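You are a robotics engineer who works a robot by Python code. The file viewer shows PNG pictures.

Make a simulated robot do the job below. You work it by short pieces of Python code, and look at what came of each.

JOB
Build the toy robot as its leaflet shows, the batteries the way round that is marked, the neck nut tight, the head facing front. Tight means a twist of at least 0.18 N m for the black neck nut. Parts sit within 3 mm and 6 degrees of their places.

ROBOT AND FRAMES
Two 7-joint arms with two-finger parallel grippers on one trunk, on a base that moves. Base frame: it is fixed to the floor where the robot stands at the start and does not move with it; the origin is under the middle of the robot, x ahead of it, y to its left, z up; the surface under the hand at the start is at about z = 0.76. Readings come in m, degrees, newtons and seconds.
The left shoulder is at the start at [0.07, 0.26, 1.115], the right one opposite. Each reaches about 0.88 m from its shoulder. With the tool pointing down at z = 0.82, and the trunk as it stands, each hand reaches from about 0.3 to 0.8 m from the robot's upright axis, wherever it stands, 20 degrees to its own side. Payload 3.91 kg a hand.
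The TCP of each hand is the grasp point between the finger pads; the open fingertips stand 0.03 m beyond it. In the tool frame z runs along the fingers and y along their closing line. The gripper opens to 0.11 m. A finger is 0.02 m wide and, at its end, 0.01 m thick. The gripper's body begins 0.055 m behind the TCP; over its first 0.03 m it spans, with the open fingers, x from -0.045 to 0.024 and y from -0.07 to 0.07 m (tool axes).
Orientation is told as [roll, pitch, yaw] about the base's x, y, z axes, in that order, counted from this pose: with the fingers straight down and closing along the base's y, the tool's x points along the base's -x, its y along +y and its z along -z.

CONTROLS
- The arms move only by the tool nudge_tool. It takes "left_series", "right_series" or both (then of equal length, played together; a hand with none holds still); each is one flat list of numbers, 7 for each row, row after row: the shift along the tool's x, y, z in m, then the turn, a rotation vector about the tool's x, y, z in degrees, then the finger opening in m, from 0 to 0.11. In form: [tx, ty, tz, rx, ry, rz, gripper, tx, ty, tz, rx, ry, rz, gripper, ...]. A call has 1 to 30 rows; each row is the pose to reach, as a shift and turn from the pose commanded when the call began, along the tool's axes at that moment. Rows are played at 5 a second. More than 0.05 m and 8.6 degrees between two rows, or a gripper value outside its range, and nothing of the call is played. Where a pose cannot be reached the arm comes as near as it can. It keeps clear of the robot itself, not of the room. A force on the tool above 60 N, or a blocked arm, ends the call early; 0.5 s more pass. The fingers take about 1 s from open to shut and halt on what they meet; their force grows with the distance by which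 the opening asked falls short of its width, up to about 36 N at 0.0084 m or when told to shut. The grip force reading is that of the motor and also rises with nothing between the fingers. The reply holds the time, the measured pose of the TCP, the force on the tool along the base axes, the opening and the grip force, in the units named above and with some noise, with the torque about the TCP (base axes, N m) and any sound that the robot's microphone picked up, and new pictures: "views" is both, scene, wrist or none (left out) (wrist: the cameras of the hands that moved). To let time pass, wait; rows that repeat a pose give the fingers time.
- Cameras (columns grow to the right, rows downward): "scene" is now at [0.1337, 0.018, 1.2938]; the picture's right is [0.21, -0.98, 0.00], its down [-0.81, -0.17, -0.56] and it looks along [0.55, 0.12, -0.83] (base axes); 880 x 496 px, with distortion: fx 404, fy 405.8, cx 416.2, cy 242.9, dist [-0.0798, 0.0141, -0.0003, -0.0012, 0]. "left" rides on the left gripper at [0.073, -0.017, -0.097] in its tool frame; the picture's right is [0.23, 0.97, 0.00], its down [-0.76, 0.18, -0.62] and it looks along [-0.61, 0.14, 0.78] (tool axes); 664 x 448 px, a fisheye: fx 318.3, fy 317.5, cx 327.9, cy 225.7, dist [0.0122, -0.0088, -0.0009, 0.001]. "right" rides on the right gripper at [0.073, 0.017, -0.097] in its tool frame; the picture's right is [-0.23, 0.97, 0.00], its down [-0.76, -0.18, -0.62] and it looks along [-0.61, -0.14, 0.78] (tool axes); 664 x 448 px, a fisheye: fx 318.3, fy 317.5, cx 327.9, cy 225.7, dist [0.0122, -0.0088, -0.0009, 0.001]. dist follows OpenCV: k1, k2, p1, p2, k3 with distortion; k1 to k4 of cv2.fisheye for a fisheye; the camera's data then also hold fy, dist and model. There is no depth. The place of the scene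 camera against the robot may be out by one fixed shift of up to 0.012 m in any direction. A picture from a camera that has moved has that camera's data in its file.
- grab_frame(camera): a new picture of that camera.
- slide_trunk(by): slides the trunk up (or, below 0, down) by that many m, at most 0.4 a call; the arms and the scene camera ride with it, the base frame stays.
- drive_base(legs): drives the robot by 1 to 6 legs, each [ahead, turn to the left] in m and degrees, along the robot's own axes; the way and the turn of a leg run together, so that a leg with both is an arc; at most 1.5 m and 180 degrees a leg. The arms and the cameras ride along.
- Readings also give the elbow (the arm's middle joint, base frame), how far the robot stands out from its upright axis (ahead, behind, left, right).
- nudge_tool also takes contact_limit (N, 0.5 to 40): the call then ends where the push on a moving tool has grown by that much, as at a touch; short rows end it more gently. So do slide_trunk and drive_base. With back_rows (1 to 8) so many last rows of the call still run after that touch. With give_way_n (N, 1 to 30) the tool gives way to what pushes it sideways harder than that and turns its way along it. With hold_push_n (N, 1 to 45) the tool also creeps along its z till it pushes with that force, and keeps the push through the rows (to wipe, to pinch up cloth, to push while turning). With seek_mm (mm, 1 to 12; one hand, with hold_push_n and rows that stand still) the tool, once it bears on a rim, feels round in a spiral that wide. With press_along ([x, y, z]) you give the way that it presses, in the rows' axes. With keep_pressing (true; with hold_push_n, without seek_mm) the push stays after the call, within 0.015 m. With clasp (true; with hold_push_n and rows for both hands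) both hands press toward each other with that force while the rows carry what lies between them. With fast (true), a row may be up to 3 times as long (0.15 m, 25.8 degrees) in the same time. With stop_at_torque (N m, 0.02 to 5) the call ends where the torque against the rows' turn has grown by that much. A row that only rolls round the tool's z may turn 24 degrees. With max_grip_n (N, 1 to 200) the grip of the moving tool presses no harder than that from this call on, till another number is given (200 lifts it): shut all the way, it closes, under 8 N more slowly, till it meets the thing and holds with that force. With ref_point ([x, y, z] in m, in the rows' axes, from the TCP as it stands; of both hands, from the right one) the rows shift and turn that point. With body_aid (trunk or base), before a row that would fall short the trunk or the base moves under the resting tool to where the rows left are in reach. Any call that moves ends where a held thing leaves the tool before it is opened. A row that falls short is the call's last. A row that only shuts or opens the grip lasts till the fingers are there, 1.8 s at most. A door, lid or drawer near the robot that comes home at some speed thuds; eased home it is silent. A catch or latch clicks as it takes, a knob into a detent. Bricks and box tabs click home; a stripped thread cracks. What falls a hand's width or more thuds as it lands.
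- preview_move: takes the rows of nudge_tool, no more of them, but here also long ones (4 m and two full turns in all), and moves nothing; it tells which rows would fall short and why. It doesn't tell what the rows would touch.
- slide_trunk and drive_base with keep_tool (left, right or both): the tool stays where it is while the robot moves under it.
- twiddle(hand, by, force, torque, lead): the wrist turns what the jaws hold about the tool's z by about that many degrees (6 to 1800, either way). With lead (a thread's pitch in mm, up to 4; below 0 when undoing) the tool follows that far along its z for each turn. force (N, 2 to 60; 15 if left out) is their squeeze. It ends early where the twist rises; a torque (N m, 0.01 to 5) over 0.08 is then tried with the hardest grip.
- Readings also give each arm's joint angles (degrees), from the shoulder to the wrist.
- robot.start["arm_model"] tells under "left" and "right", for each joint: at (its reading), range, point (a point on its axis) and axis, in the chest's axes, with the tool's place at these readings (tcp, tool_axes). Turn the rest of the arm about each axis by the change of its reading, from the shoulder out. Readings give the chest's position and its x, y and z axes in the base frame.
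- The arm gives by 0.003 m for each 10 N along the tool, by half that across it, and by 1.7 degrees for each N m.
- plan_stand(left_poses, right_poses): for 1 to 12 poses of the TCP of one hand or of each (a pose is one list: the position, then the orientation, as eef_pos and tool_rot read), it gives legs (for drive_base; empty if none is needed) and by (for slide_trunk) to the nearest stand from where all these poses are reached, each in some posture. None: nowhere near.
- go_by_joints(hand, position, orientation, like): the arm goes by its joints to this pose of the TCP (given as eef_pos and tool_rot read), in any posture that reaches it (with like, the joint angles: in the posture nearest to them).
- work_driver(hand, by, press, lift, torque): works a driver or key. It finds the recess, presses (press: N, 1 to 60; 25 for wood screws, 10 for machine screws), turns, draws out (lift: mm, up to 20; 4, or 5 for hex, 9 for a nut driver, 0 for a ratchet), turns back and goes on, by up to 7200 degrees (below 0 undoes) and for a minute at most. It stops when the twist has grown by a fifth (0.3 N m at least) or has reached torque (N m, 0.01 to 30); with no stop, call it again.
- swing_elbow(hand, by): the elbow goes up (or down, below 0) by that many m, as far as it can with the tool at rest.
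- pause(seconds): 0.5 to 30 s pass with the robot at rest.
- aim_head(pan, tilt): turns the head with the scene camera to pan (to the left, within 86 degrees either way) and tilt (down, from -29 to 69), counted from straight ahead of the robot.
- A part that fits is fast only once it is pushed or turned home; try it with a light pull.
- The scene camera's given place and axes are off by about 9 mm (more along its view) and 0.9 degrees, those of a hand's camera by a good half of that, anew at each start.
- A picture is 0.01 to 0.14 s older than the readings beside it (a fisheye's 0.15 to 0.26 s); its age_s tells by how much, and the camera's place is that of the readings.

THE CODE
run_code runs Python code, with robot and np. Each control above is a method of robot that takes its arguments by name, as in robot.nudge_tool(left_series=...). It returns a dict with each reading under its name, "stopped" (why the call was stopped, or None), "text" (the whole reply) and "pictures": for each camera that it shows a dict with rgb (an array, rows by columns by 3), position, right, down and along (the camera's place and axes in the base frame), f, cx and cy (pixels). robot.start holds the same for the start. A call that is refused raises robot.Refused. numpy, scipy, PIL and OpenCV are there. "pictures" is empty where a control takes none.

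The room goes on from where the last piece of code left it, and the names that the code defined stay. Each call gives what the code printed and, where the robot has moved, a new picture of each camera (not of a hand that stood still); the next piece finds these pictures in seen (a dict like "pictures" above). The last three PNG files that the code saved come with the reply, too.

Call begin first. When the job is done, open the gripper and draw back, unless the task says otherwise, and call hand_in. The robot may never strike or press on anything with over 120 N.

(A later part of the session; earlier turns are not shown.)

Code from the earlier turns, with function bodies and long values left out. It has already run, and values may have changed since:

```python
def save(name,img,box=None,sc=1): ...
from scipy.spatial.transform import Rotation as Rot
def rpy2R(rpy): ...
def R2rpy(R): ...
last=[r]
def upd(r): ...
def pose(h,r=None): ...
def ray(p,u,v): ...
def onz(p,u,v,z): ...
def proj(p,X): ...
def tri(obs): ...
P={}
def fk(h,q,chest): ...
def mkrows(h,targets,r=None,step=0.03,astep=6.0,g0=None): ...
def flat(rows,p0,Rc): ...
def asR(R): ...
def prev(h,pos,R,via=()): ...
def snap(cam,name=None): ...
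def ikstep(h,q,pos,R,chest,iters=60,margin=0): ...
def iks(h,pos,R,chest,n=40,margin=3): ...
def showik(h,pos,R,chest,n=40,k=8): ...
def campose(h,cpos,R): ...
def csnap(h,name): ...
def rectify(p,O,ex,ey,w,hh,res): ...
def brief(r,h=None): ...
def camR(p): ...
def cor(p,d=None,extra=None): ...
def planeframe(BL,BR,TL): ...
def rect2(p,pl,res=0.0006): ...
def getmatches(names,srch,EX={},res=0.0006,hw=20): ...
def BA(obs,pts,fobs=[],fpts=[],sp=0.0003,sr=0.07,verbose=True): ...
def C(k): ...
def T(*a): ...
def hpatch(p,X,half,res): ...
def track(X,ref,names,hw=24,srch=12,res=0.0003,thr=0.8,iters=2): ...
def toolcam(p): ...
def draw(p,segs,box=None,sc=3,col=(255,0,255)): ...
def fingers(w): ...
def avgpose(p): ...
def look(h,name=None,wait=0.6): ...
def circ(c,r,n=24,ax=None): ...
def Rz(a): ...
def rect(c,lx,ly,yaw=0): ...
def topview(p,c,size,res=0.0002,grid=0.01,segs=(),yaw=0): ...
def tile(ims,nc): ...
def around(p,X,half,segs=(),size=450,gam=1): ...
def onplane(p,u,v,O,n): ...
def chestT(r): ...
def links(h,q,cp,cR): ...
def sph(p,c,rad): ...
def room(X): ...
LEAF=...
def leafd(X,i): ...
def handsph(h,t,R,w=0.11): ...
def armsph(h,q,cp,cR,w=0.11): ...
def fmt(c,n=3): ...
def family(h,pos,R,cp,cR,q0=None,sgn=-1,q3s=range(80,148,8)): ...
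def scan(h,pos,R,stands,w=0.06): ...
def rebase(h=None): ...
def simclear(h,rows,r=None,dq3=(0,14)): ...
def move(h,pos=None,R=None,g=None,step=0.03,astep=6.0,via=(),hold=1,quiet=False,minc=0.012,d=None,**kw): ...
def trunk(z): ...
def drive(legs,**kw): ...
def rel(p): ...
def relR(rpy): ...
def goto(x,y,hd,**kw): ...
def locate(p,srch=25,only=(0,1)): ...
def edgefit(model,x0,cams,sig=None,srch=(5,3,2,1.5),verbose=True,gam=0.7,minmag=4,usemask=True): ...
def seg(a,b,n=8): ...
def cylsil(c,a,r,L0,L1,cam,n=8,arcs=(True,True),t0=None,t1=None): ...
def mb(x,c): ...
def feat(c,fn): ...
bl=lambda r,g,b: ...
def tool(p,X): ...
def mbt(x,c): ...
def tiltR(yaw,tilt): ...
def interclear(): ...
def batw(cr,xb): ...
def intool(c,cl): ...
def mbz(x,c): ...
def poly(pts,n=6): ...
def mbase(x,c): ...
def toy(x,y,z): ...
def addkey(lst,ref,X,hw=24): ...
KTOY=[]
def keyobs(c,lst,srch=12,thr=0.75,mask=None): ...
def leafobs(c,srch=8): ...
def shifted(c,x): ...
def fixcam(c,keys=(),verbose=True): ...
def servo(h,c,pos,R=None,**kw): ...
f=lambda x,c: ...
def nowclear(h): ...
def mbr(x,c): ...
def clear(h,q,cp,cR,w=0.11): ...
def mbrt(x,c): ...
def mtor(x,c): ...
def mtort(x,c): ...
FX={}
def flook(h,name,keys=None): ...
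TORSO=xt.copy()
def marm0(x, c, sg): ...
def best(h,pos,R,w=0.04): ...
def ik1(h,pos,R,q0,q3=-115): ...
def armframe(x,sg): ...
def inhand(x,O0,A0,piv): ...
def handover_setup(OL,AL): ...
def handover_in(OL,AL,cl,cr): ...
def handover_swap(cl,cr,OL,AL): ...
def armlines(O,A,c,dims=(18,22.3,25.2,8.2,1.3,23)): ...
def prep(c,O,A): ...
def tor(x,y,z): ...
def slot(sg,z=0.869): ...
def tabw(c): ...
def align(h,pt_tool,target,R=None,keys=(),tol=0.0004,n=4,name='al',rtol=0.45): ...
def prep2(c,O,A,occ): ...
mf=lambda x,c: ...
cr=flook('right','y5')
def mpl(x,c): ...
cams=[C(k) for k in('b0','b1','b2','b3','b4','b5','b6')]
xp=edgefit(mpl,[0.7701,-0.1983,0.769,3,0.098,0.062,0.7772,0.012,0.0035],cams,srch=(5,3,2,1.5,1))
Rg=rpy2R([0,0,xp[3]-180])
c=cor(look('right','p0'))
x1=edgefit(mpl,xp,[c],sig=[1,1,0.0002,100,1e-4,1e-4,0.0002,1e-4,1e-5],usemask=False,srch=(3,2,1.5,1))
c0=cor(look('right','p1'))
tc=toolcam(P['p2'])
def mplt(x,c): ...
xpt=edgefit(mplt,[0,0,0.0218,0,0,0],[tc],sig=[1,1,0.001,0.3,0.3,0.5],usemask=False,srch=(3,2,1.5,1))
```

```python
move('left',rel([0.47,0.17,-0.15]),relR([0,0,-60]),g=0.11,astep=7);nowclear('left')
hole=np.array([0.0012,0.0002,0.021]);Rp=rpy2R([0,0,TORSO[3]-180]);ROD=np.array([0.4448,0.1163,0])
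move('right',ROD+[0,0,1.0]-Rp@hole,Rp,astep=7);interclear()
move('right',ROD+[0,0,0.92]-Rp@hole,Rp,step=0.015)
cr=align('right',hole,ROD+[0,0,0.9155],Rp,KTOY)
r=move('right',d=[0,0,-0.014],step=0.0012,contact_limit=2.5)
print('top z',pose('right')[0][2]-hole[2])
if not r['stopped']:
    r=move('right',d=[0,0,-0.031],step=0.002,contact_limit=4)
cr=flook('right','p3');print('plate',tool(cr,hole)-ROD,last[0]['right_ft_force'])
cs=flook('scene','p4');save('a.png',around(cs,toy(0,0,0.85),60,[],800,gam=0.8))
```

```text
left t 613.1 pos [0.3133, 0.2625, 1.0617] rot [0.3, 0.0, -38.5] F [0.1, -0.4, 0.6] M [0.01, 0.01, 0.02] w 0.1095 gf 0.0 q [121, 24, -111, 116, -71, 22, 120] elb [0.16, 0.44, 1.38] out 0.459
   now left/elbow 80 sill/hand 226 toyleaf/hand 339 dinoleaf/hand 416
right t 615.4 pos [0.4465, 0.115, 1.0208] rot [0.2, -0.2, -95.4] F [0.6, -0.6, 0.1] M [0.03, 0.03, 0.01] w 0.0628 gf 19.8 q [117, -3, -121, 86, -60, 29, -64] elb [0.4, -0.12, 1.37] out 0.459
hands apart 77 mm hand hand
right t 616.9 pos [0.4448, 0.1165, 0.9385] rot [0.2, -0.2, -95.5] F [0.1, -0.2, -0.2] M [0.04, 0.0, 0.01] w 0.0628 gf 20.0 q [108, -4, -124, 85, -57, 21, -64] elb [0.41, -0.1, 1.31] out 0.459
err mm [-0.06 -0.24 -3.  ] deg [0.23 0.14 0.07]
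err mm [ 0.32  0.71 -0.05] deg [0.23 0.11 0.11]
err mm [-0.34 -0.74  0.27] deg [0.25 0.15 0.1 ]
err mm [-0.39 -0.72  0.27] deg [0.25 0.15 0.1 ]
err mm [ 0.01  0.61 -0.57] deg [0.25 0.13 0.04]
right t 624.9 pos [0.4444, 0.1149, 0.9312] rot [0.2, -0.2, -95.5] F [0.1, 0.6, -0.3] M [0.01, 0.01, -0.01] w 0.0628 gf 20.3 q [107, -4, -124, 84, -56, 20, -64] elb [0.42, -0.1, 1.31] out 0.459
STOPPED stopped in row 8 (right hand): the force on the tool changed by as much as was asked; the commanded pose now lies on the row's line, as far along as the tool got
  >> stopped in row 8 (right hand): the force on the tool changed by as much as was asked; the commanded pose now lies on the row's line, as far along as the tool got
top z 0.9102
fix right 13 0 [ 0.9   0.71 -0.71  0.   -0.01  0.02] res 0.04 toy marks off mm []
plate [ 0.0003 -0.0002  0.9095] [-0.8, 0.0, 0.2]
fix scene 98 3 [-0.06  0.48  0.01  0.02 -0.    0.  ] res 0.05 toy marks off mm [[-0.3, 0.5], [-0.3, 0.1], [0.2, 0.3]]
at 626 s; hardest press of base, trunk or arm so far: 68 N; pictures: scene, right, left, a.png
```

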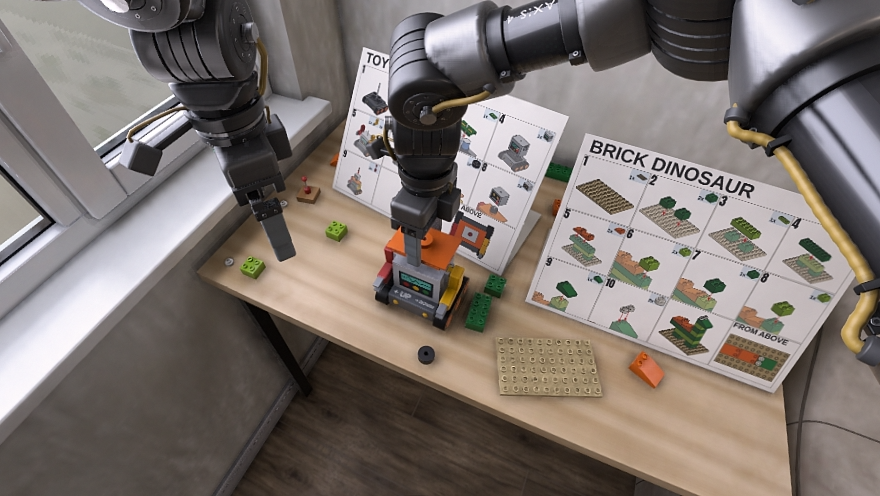

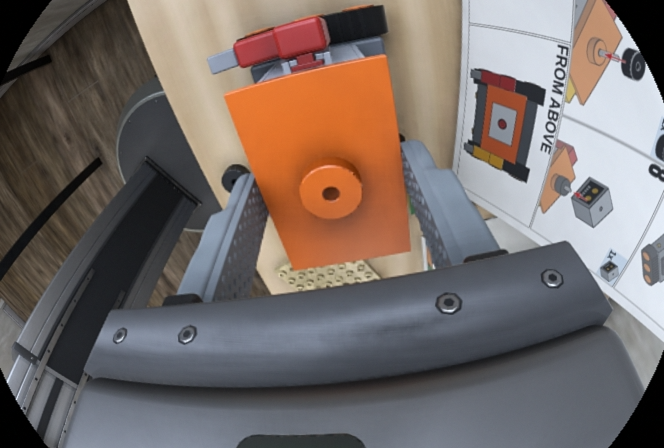

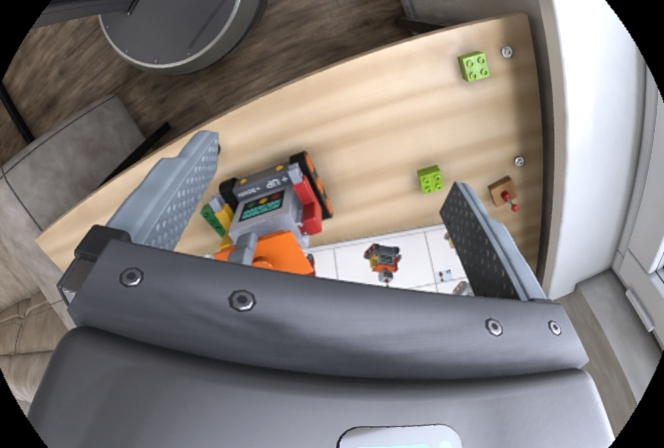

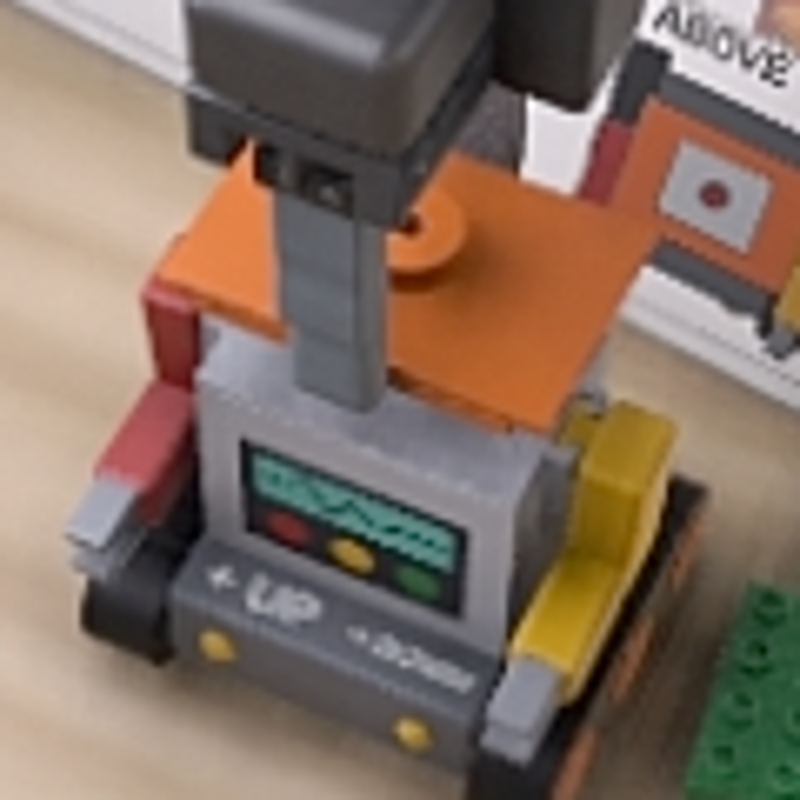

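```python
import inspect
c=flook('right','p20')
print(tool(c,hole), c['pt'], pose('right')[0])
brief(last[0],'right'); print(last[0]['right_mean force'])
s=look('scene','s20')
rod=[circ([ROD[0],ROD[1],0.9068],0.003)] if False else []
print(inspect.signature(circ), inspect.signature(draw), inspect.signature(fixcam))
save('a.png',tile([around(c,tool(c,hole),40,size=600),around(cor(s),np.array([0.4448,0.1163,0.89]),70,size=600)],2))
save('b.png',c['rgb'])
```

```text
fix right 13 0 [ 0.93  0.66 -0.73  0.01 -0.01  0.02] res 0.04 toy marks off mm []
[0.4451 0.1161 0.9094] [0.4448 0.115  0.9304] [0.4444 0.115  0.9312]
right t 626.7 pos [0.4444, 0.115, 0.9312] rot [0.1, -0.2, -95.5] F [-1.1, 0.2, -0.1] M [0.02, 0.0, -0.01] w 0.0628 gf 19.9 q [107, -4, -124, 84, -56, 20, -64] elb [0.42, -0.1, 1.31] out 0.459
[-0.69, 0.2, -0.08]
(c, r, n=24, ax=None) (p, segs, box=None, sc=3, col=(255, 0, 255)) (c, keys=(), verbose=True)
at 627 s; hardest press of base, trunk or arm so far: 68 N; pictures: scene, a.png, b.png
```

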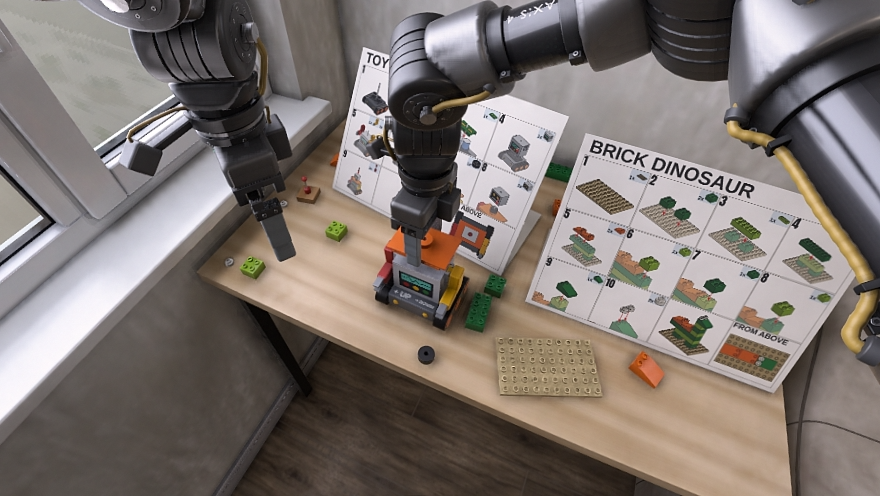

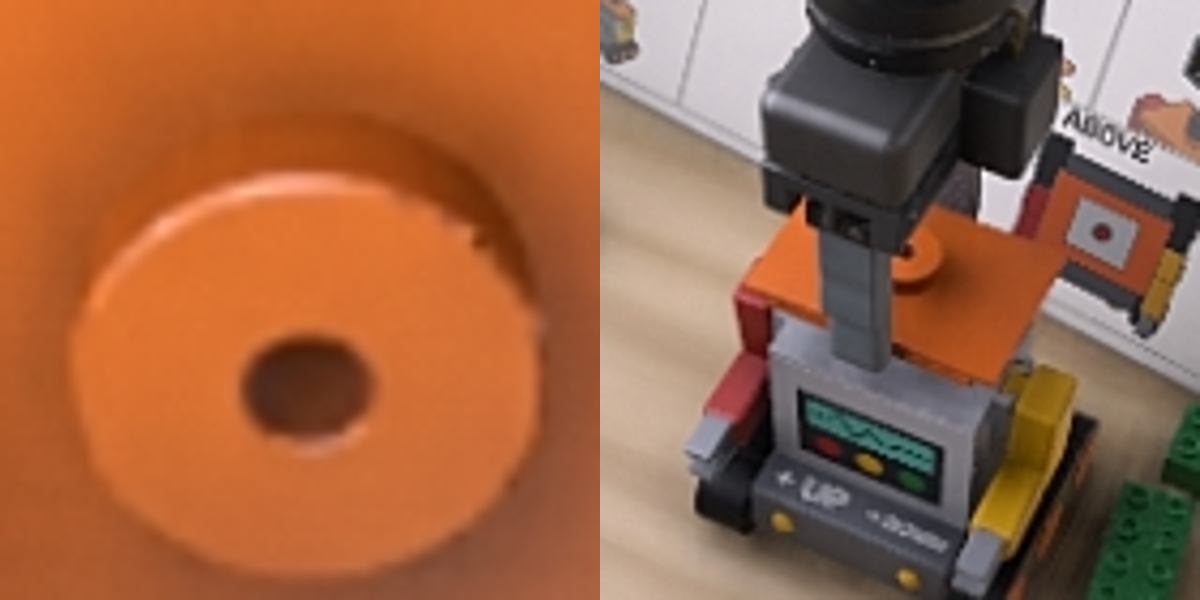

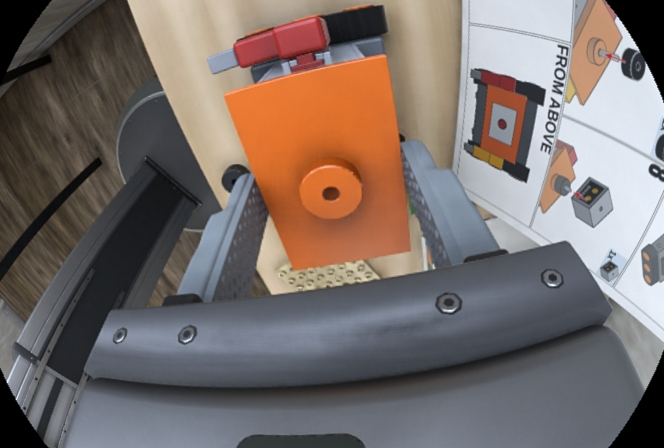

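```python
move('right',d=[-0.0003,0.0003,0.0015],quiet=True,hold=2)
c=flook('right','p21');print(tool(c,hole))
r=move('right',d=[0,0,-0.007],step=0.0007,contact_limit=3,hold=1)
c=flook('right','p22');print(tool(c,hole),last[0]['right_mean force'])
save('a.png',tile([around(c,tool(c,hole),40,size=600),around(c,tool(c,hole),150,size=600)],2))
```

```text
fix right 13 0 [ 0.88  0.71 -0.2   0.   -0.    0.02] res 0.03 toy marks off mm []
[0.4453 0.1163 0.9109]
right t 631.1 pos [0.4458, 0.115, 0.9264] rot [0.2, -0.2, -95.5] F [0.3, 0.1, -1.7] M [0.03, -0.02, 0.03] w 0.0628 gf 20.2 q [106, -4, -124, 84, -56, 20, -64] elb [0.42, -0.1, 1.3] out 0.459
STOPPED stopped in row 10 (right hand): the force on the tool changed by as much as was asked; the commanded pose now lies on the row's line, as far along as the tool got
  >> stopped in row 10 (right hand): the force on the tool changed by as much as was asked; the commanded pose now lies on the row's line, as far along as the tool got
fix right 11 0 [-0.3   0.05  0.05 -0.02  0.01  0.01] res 0.04 toy marks off mm []
[0.4451 0.116  0.9056] [-0.04, 0.11, 0.02]
at 632 s; hardest press of base, trunk or arm so far: 68 N; pictures: scene, right, a.png
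```

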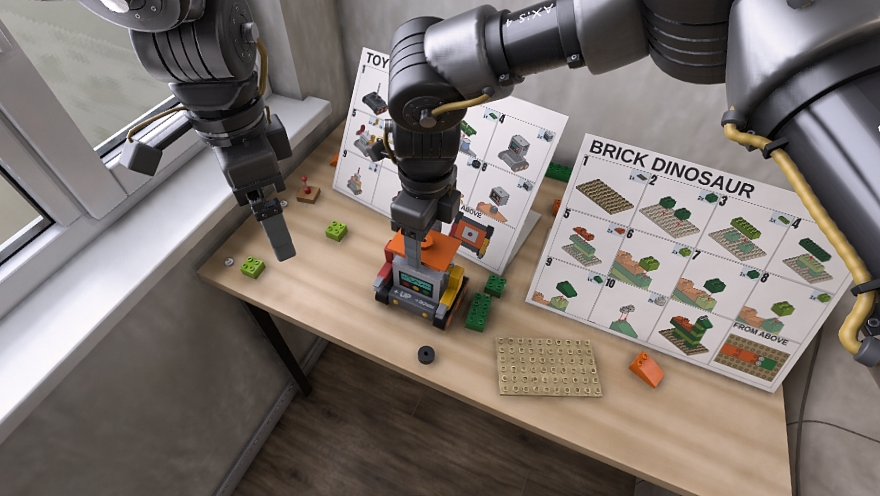

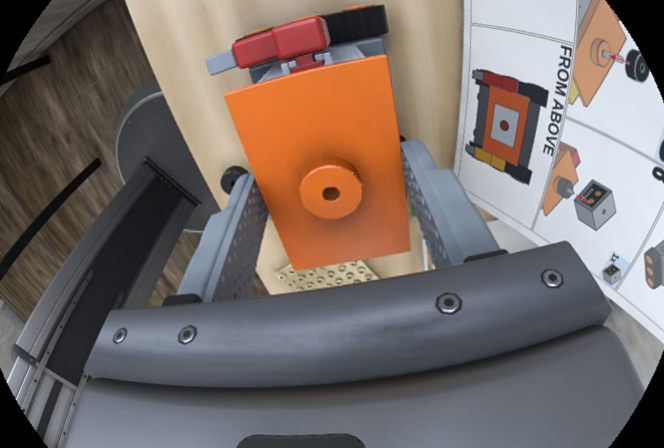

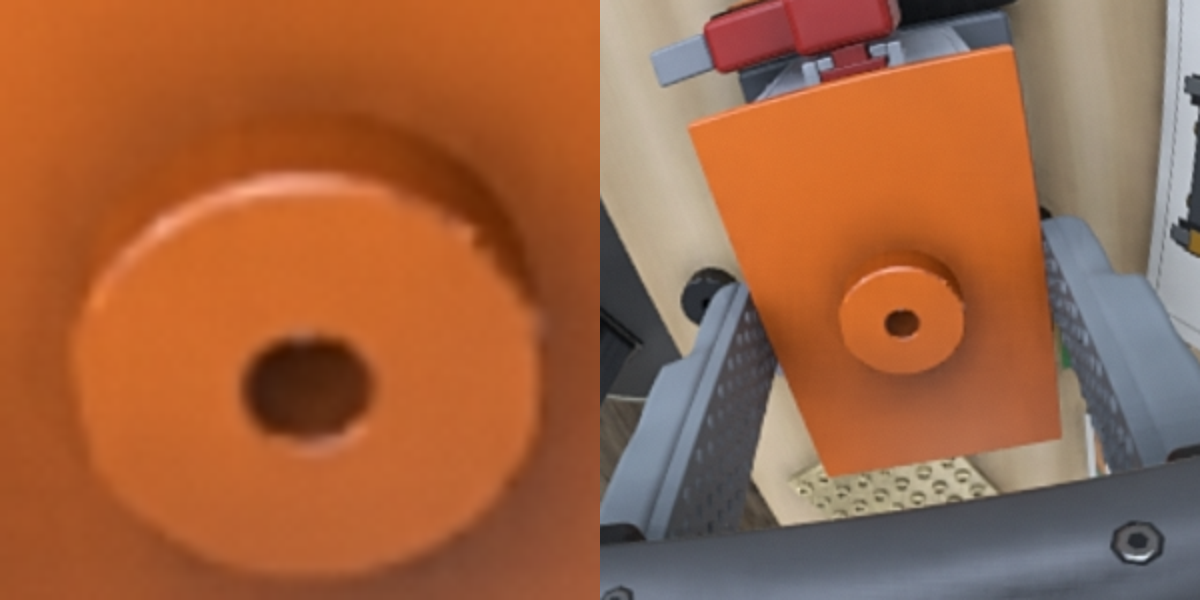

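```python
r=move('right',d=[0,0,-0.012],step=0.0012,contact_limit=5,hold=1)
c=flook('right','p23');print(tool(c,hole),last[0]['right_mean force'])
save('a.png',tile([around(c,tool(c,hole),40,size=600),around(c,tool(c,hole),150,size=600)],2))
```

```text
right t 634.1 pos [0.4434, 0.1144, 0.9142] rot [0.2, -0.2, -95.5] F [-0.5, 0.7, -0.5] M [0.03, -0.02, 0.02] w 0.0628 gf 20.2 q [105, -4, -125, 84, -56, 18, -64] elb [0.42, -0.1, 1.29] out 0.459
fix right 10 0 [ 0.14  0.6  -0.3   0.01  0.01  0.02] res 0.04 toy marks off mm []
[0.4443 0.1161 0.893 ] [0.26, 0.55, -0.28]
at 635 s; hardest press of base, trunk or arm so far: 68 N; pictures: scene, right, a.png
```

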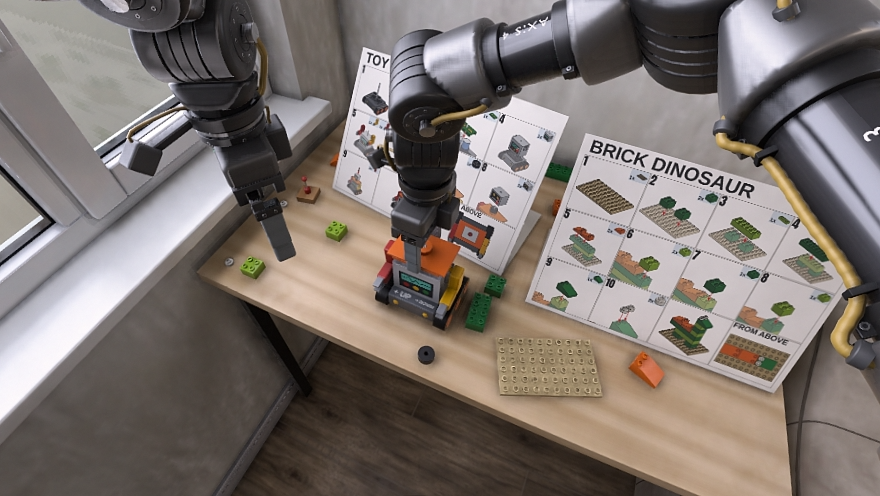

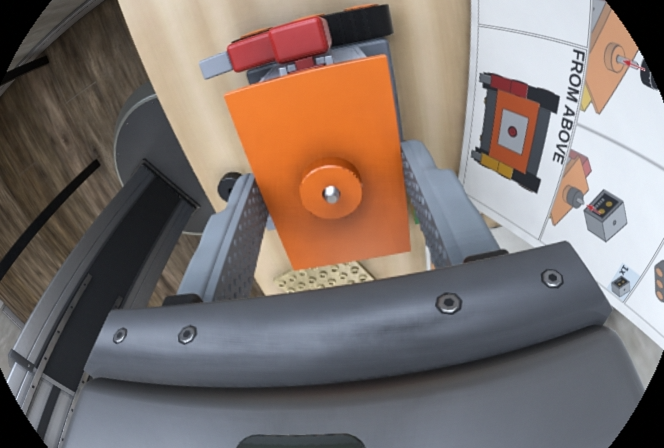

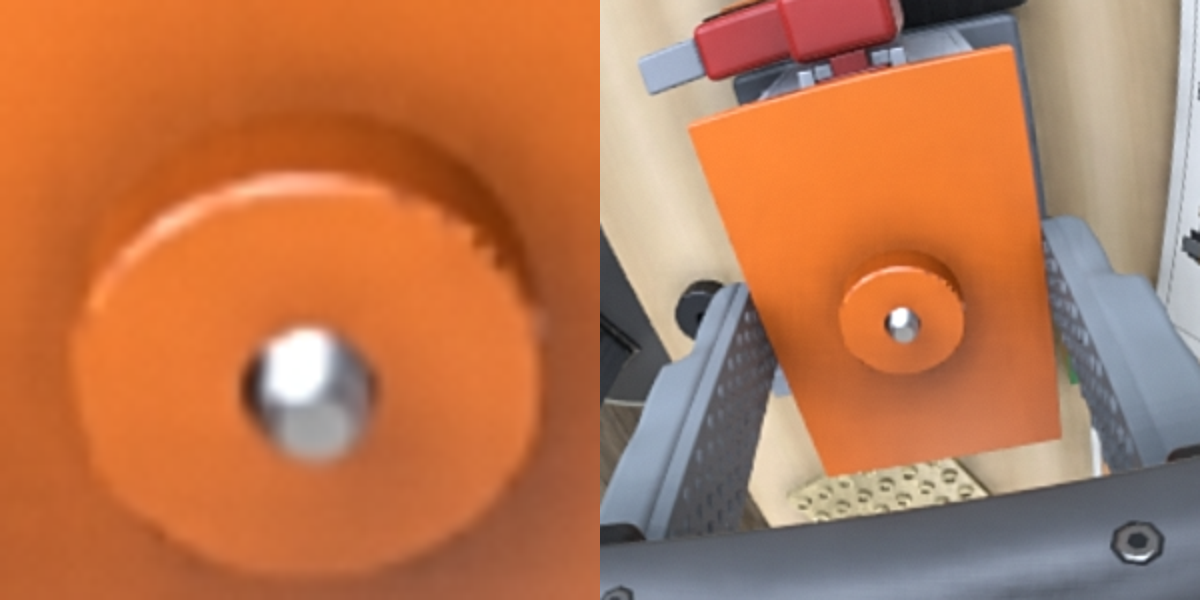

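```python
r=move('right',d=[0.0004,0,-0.024],step=0.0012,contact_limit=5,hold=1)
c=flook('right','p24');print(tool(c,hole),last[0]['right_mean force'])
s=look('scene','s24')
save('a.png',tile([around(c,tool(c,hole),170,size=600),around(cor(s),np.array([0.4448,0.1163,0.86]),70,size=600)],2))
```

```text
right t 639.4 pos [0.4446, 0.1136, 0.8954] rot [0.0, -0.1, -95.5] F [0.7, 0.0, 1.6] M [0.06, 0.0, 0.0] w 0.0628 gf 20.0 q [103, -5, -126, 83, -55, 17, -64] elb [0.43, -0.1, 1.28] out 0.459
STOPPED stopped in row 21 (right hand): the force on the tool changed by as much as was asked; the commanded pose now lies on the row's line, as far along as the tool got
  >> stopped in row 21 (right hand): the force on the tool changed by as much as was asked; the commanded pose now lies on the row's line, as far along as the tool got
fix right 9 0 [ 0.51  0.3  -0.49 -0.    0.01  0.02] res 0.03 toy marks off mm []
[0.445  0.1164 0.8739] [-0.04, 0.01, 0.26]
at 641 s; hardest press of base, trunk or arm so far: 68 N; pictures: scene, right, a.png
```

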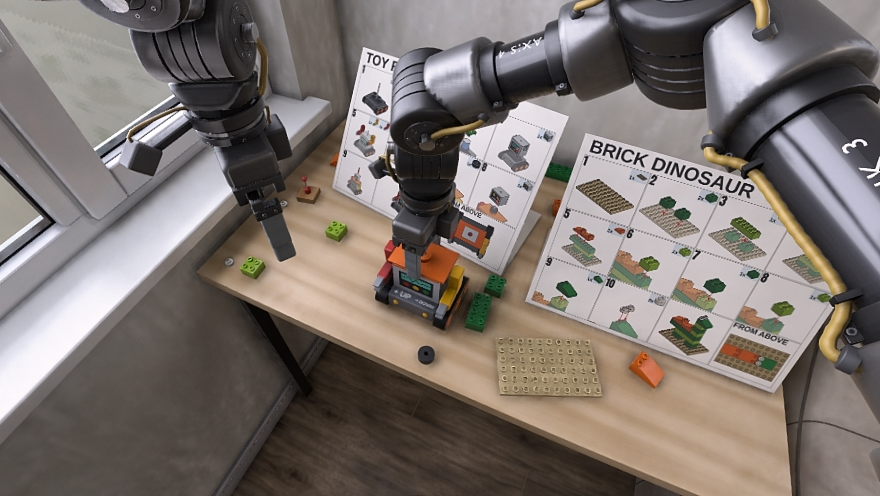

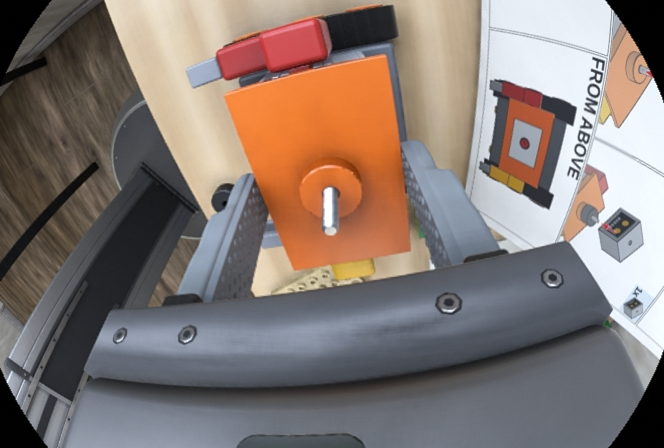

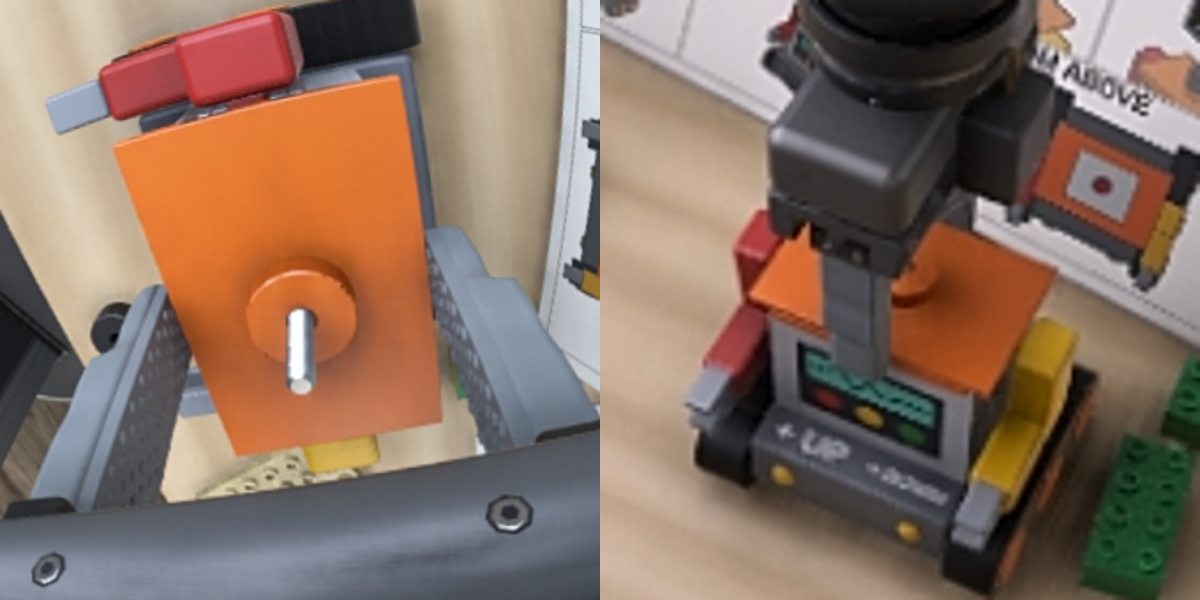

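```python
r=move('right',d=[0,0,-0.002],step=0.0005,contact_limit=5,hold=1)
c=flook('right','p25');print(tool(c,hole),last[0]['right_mean force'])
move('right',g=0.075,hold=3,quiet=True)
move('right',g=0.085,hold=2,quiet=True)
move('right',d=[0,0,0.055],step=0.012,hold=2)
c=flook('right','p26')
s=look('scene','s26')
save('a.png',tile([around(c,np.array([0.4448,0.1163,0.874]),130,size=600),around(cor(s),np.array([0.4448,0.1163,0.86]),70,size=600)],2))
```

```text
right t 642.2 pos [0.4445, 0.1134, 0.8954] rot [0.0, -0.1, -95.5] F [-0.3, 0.9, 0.7] M [0.01, 0.01, 0.02] w 0.0628 gf 20.3 q [103, -5, -126, 83, -55, 17, -64] elb [0.43, -0.1, 1.28] out 0.459
STOPPED stopped in row 5 (right hand): the force on the tool changed by as much as was asked; the commanded pose now lies on the row's line, as far along as the tool got
  >> stopped in row 5 (right hand): the force on the tool changed by as much as was asked; the commanded pose now lies on the row's line, as far along as the tool got
fix right 9 0 [ 0.52  0.31 -0.51 -0.    0.01  0.02] res 0.04 toy marks off mm []
[0.4449 0.1163 0.8738] [0.22, 0.1, 0.6]
right t 646.4 pos [0.4457, 0.1139, 0.9488] rot [0.0, -0.1, -95.5] F [0.0, 0.3, 1.2] M [0.0, 0.0, 0.02] w 0.0848 gf 0.0 q [109, -3, -122, 85, -58, 21, -64] elb [0.42, -0.1, 1.32] out 0.459
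fix right 13 0 [ 0.47  0.55  0.26  0.   -0.01  0.01] res 0.04 toy marks off mm []
at 648 s; hardest press of base, trunk or arm so far: 68 N; pictures: scene, right, a.png
```

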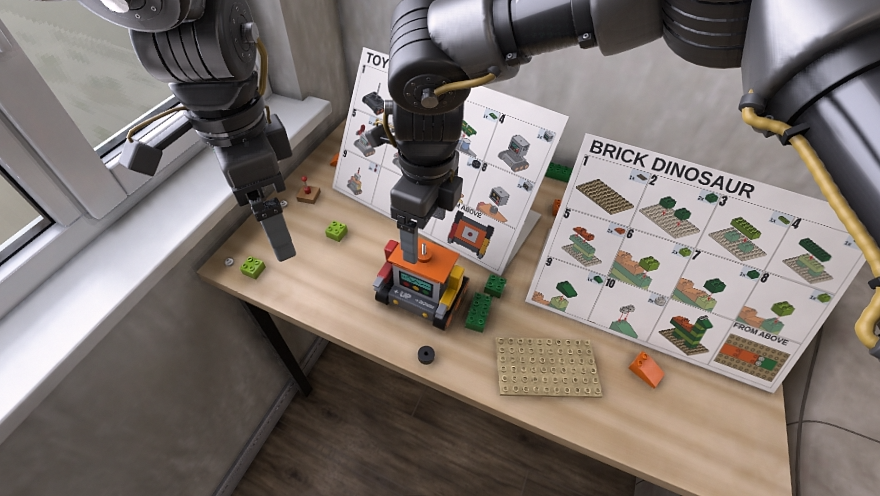

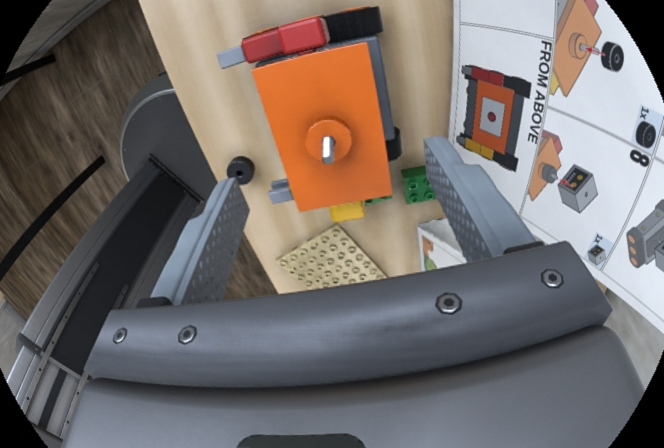

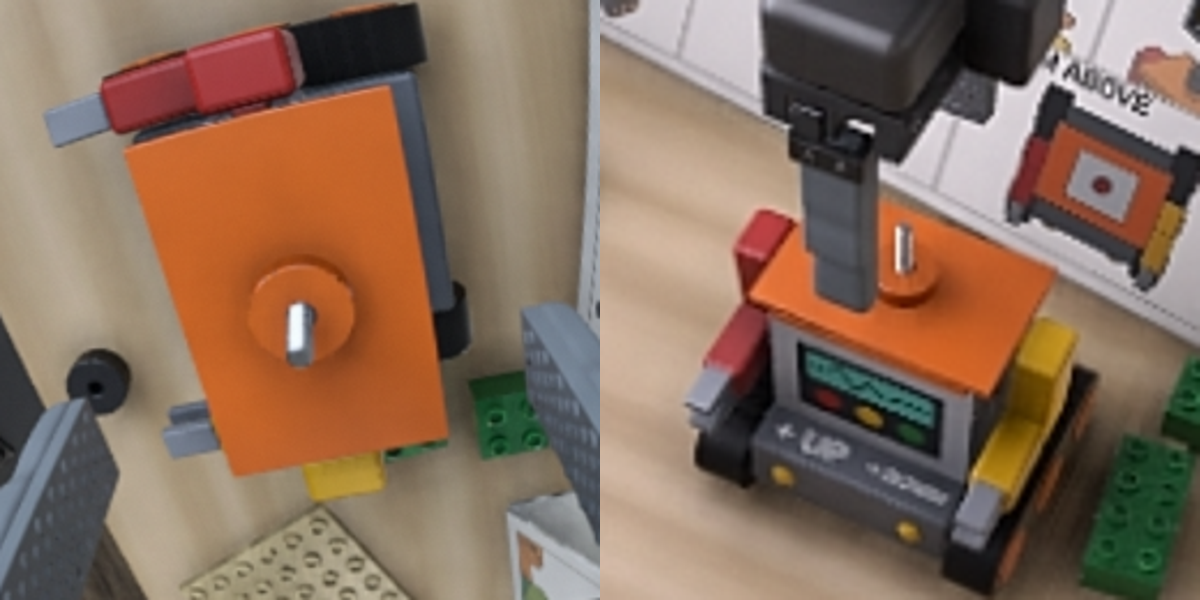

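```python
cams=[FX['p26']]
x=edgefit(mpl,[0.4448,0.1163,0.8736,84.5,0.0974,0.0628,0.8824,0.013,0.0034],cams,sig=[1,1,1,100,1e-4,1e-4,1e-3,1e-3,1e-3])
PLATE=x
print([k for k in P.keys()])
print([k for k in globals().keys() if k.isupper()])
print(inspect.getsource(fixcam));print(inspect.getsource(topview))
```

```text
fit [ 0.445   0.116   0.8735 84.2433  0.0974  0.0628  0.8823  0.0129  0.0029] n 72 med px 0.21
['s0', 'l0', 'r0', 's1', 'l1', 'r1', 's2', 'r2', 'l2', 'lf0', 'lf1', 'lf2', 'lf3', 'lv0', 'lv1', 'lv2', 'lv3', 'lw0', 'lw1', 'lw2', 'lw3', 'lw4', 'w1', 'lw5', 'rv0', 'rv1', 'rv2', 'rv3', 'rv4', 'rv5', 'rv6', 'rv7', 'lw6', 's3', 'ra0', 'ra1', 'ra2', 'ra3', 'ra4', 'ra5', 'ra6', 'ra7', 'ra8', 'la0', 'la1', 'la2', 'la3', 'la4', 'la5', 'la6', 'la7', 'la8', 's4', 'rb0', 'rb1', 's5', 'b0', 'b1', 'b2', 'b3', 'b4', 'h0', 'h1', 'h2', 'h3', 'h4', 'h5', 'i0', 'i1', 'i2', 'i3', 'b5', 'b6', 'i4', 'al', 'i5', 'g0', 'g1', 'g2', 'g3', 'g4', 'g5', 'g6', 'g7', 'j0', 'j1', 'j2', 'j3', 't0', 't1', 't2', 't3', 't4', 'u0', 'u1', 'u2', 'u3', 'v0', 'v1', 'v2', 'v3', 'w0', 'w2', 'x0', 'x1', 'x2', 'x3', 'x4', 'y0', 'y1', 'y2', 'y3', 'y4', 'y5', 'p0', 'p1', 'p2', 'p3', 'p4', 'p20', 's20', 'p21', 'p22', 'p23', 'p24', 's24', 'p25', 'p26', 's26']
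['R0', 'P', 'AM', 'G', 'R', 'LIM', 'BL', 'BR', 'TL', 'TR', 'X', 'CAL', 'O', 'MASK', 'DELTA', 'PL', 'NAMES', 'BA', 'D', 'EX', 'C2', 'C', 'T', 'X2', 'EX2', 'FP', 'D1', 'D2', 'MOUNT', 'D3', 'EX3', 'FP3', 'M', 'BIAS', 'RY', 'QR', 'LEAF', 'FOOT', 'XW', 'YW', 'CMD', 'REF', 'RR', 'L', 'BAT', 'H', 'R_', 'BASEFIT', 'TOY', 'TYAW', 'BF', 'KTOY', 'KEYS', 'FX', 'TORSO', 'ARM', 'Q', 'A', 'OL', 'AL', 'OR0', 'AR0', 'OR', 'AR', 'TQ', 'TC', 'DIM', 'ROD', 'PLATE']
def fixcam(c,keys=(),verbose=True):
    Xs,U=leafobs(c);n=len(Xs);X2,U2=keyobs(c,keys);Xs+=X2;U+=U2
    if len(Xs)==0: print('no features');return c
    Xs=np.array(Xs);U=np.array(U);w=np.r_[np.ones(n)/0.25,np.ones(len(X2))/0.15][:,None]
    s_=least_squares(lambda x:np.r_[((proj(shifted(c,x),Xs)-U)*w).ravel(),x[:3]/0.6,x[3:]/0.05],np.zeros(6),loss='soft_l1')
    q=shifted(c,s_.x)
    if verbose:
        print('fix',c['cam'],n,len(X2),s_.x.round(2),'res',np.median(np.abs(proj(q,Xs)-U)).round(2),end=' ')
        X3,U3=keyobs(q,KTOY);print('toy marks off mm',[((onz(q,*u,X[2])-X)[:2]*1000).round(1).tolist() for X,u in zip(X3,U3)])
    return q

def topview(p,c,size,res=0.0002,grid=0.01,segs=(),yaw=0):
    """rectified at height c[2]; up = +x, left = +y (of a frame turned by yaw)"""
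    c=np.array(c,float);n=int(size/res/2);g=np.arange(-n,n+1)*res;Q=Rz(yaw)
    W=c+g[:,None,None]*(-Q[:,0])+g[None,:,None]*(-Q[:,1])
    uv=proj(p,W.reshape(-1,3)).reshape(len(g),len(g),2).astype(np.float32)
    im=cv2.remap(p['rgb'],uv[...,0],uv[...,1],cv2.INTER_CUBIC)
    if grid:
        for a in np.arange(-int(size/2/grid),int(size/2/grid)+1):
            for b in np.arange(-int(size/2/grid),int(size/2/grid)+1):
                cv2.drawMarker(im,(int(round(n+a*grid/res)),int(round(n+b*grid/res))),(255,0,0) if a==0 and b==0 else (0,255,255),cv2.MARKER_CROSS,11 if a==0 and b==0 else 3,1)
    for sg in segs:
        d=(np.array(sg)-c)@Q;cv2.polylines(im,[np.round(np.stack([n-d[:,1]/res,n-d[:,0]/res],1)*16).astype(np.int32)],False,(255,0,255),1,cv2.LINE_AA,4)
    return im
at 648 s; hardest press of base, trunk or arm so far: 68 N; pictures: none, as the robot has not moved
```

```python
save('a.png',tile([P[k]['rgb'] for k in ['lf0','lf1','lf2','lf3']],2),sc=1.3)
save('b.png',np.rot90(P['p26']['rgb'][0:320,440:664],1).copy(),sc=4)
print(LEAF)
```

```text
[array([[ 0.6228,  0.4005,  0.76  ],
       [ 0.531 , -0.004 ,  0.76  ],
       [ 0.6796, -0.04  ,  1.028 ],
       [ 0.7735,  0.369 ,  1.028 ]]), array([[ 0.4905, -0.0588,  0.76  ],
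       [ 0.461 , -0.49  ,  0.76  ],
       [ 0.6157, -0.4866,  1.028 ],
       [ 0.6436, -0.0708,  1.028 ]])]
at 648 s; hardest press of base, trunk or arm so far: 68 N; pictures: a.png, b.png
```

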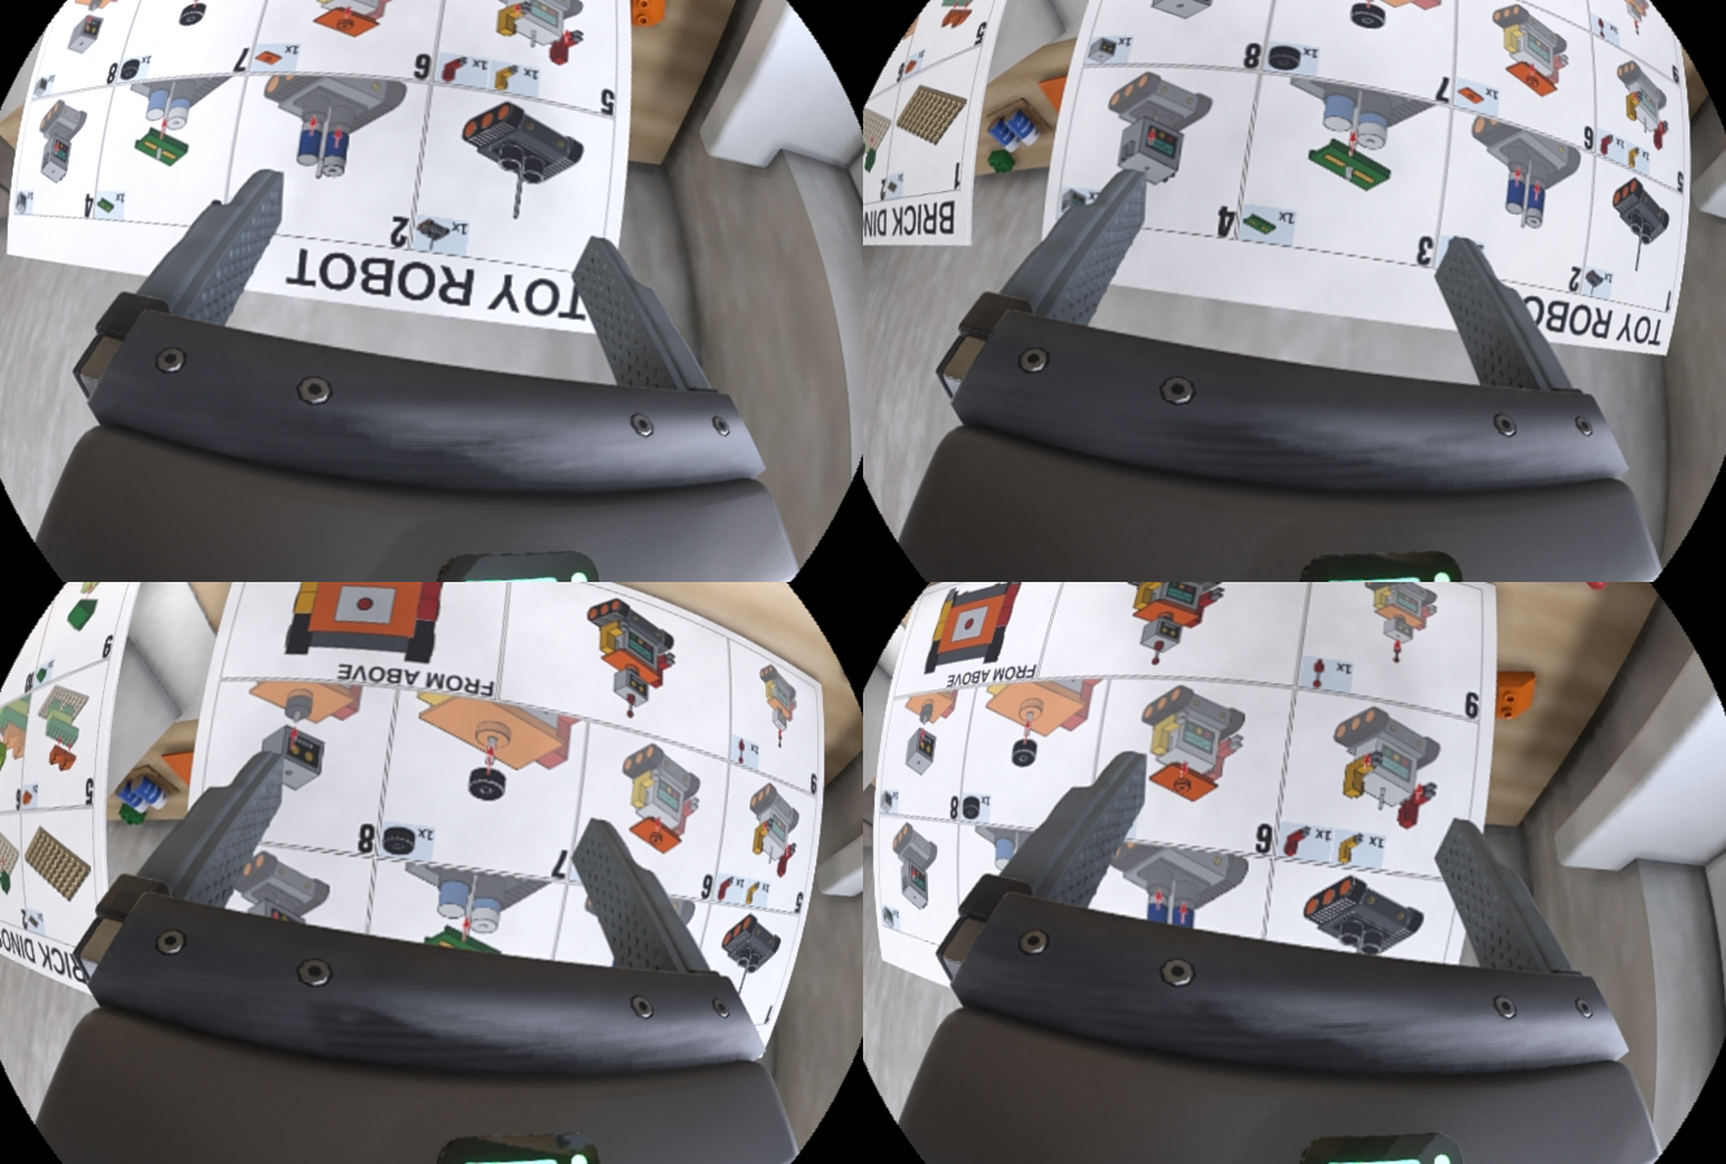

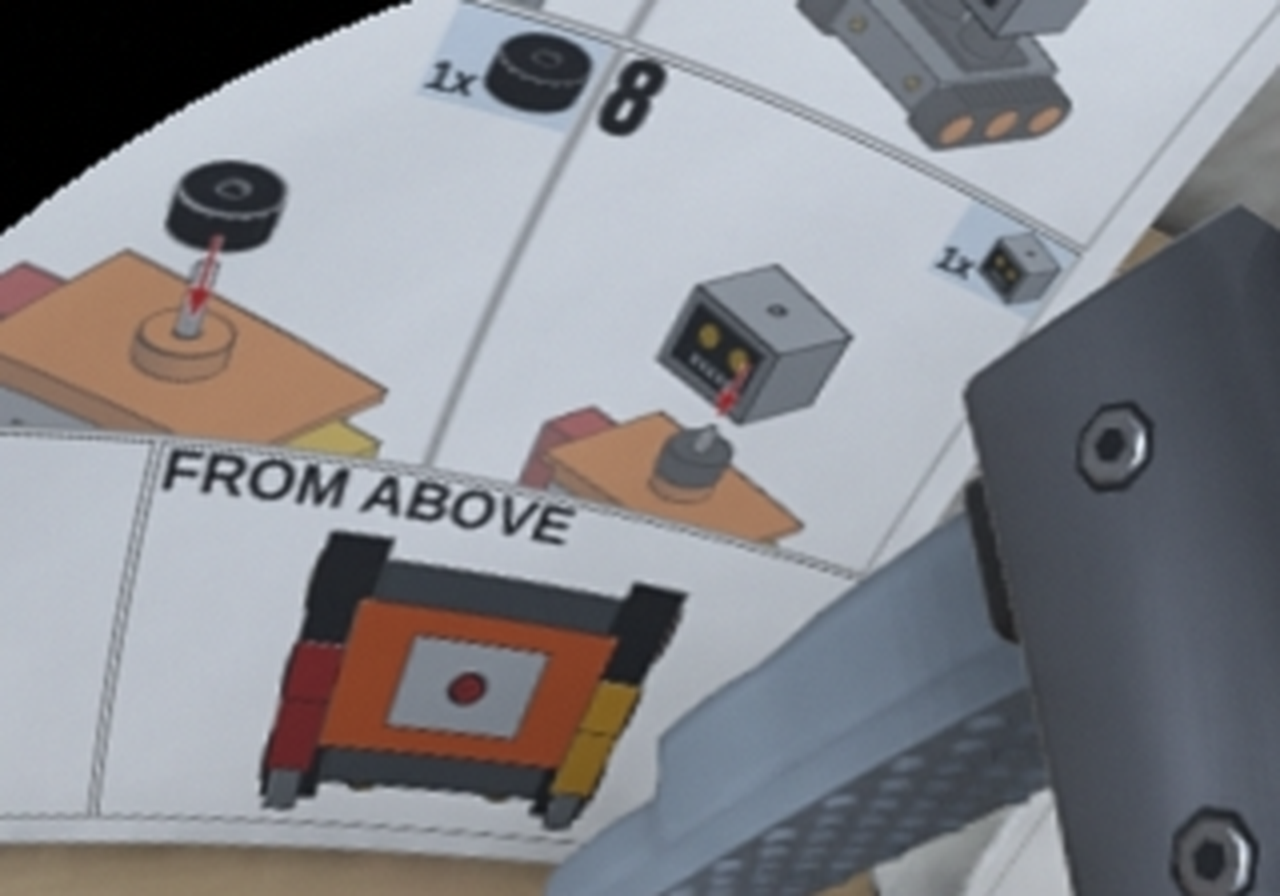

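```python
move('right',[0.42,0.10,0.975],quiet=True)
print(interclear())
move('right',[0.335,0.068,0.96],[0,0,-50],g=0.05)
print(interclear())
c0=flook('right','n0')
move('right',[0.335,0.068,0.89],[0,0,-8])
c1=flook('right','n1')
NUT=np.array([0.3351,0.0682,0.7725])
save('a.png',tile([around(c,NUT,35,[circ(NUT,0.013),circ(NUT,0.003)],size=500) for c in (c0,c1,FX['p26'])],3))
```

```text
hands apart 82 mm hand w6
None
right t 650.8 pos [0.336, 0.0683, 0.9599] rot [0.1, -0.1, -49.9] F [1.2, 0.0, -0.1] M [-0.02, 0.0, -0.04] w 0.0495 gf 0.1 q [115, -2, -120, 113, -53, 12, -86] elb [0.41, -0.12, 1.36] out 0.459
hands apart 43 mm hand cam
None
fix right 12 3 [ 0.25  0.41  0.19  0.01 -0.01  0.01] res 0.02 toy marks off mm [[0.0, -0.0], [-0.1, 0.1], [0.1, -0.0]]
right t 653.2 pos [0.3361, 0.0702, 0.8889] rot [0.2, 0.3, -7.8] F [0.2, 0.3, 0.2] M [0.0, -0.03, -0.02] w 0.0495 gf 0.0 q [109, -6, -128, 110, -46, 5, -129] elb [0.41, -0.09, 1.31] out 0.459
fix right 0 2 [ 0.13 -0.09  0.24 -0.   -0.01  0.  ] res 0.09 toy marks off mm [[0.1, -0.1], [-0.1, 0.1]]
at 654 s; hardest press of base, trunk or arm so far: 68 N; pictures: scene, right, a.png
```

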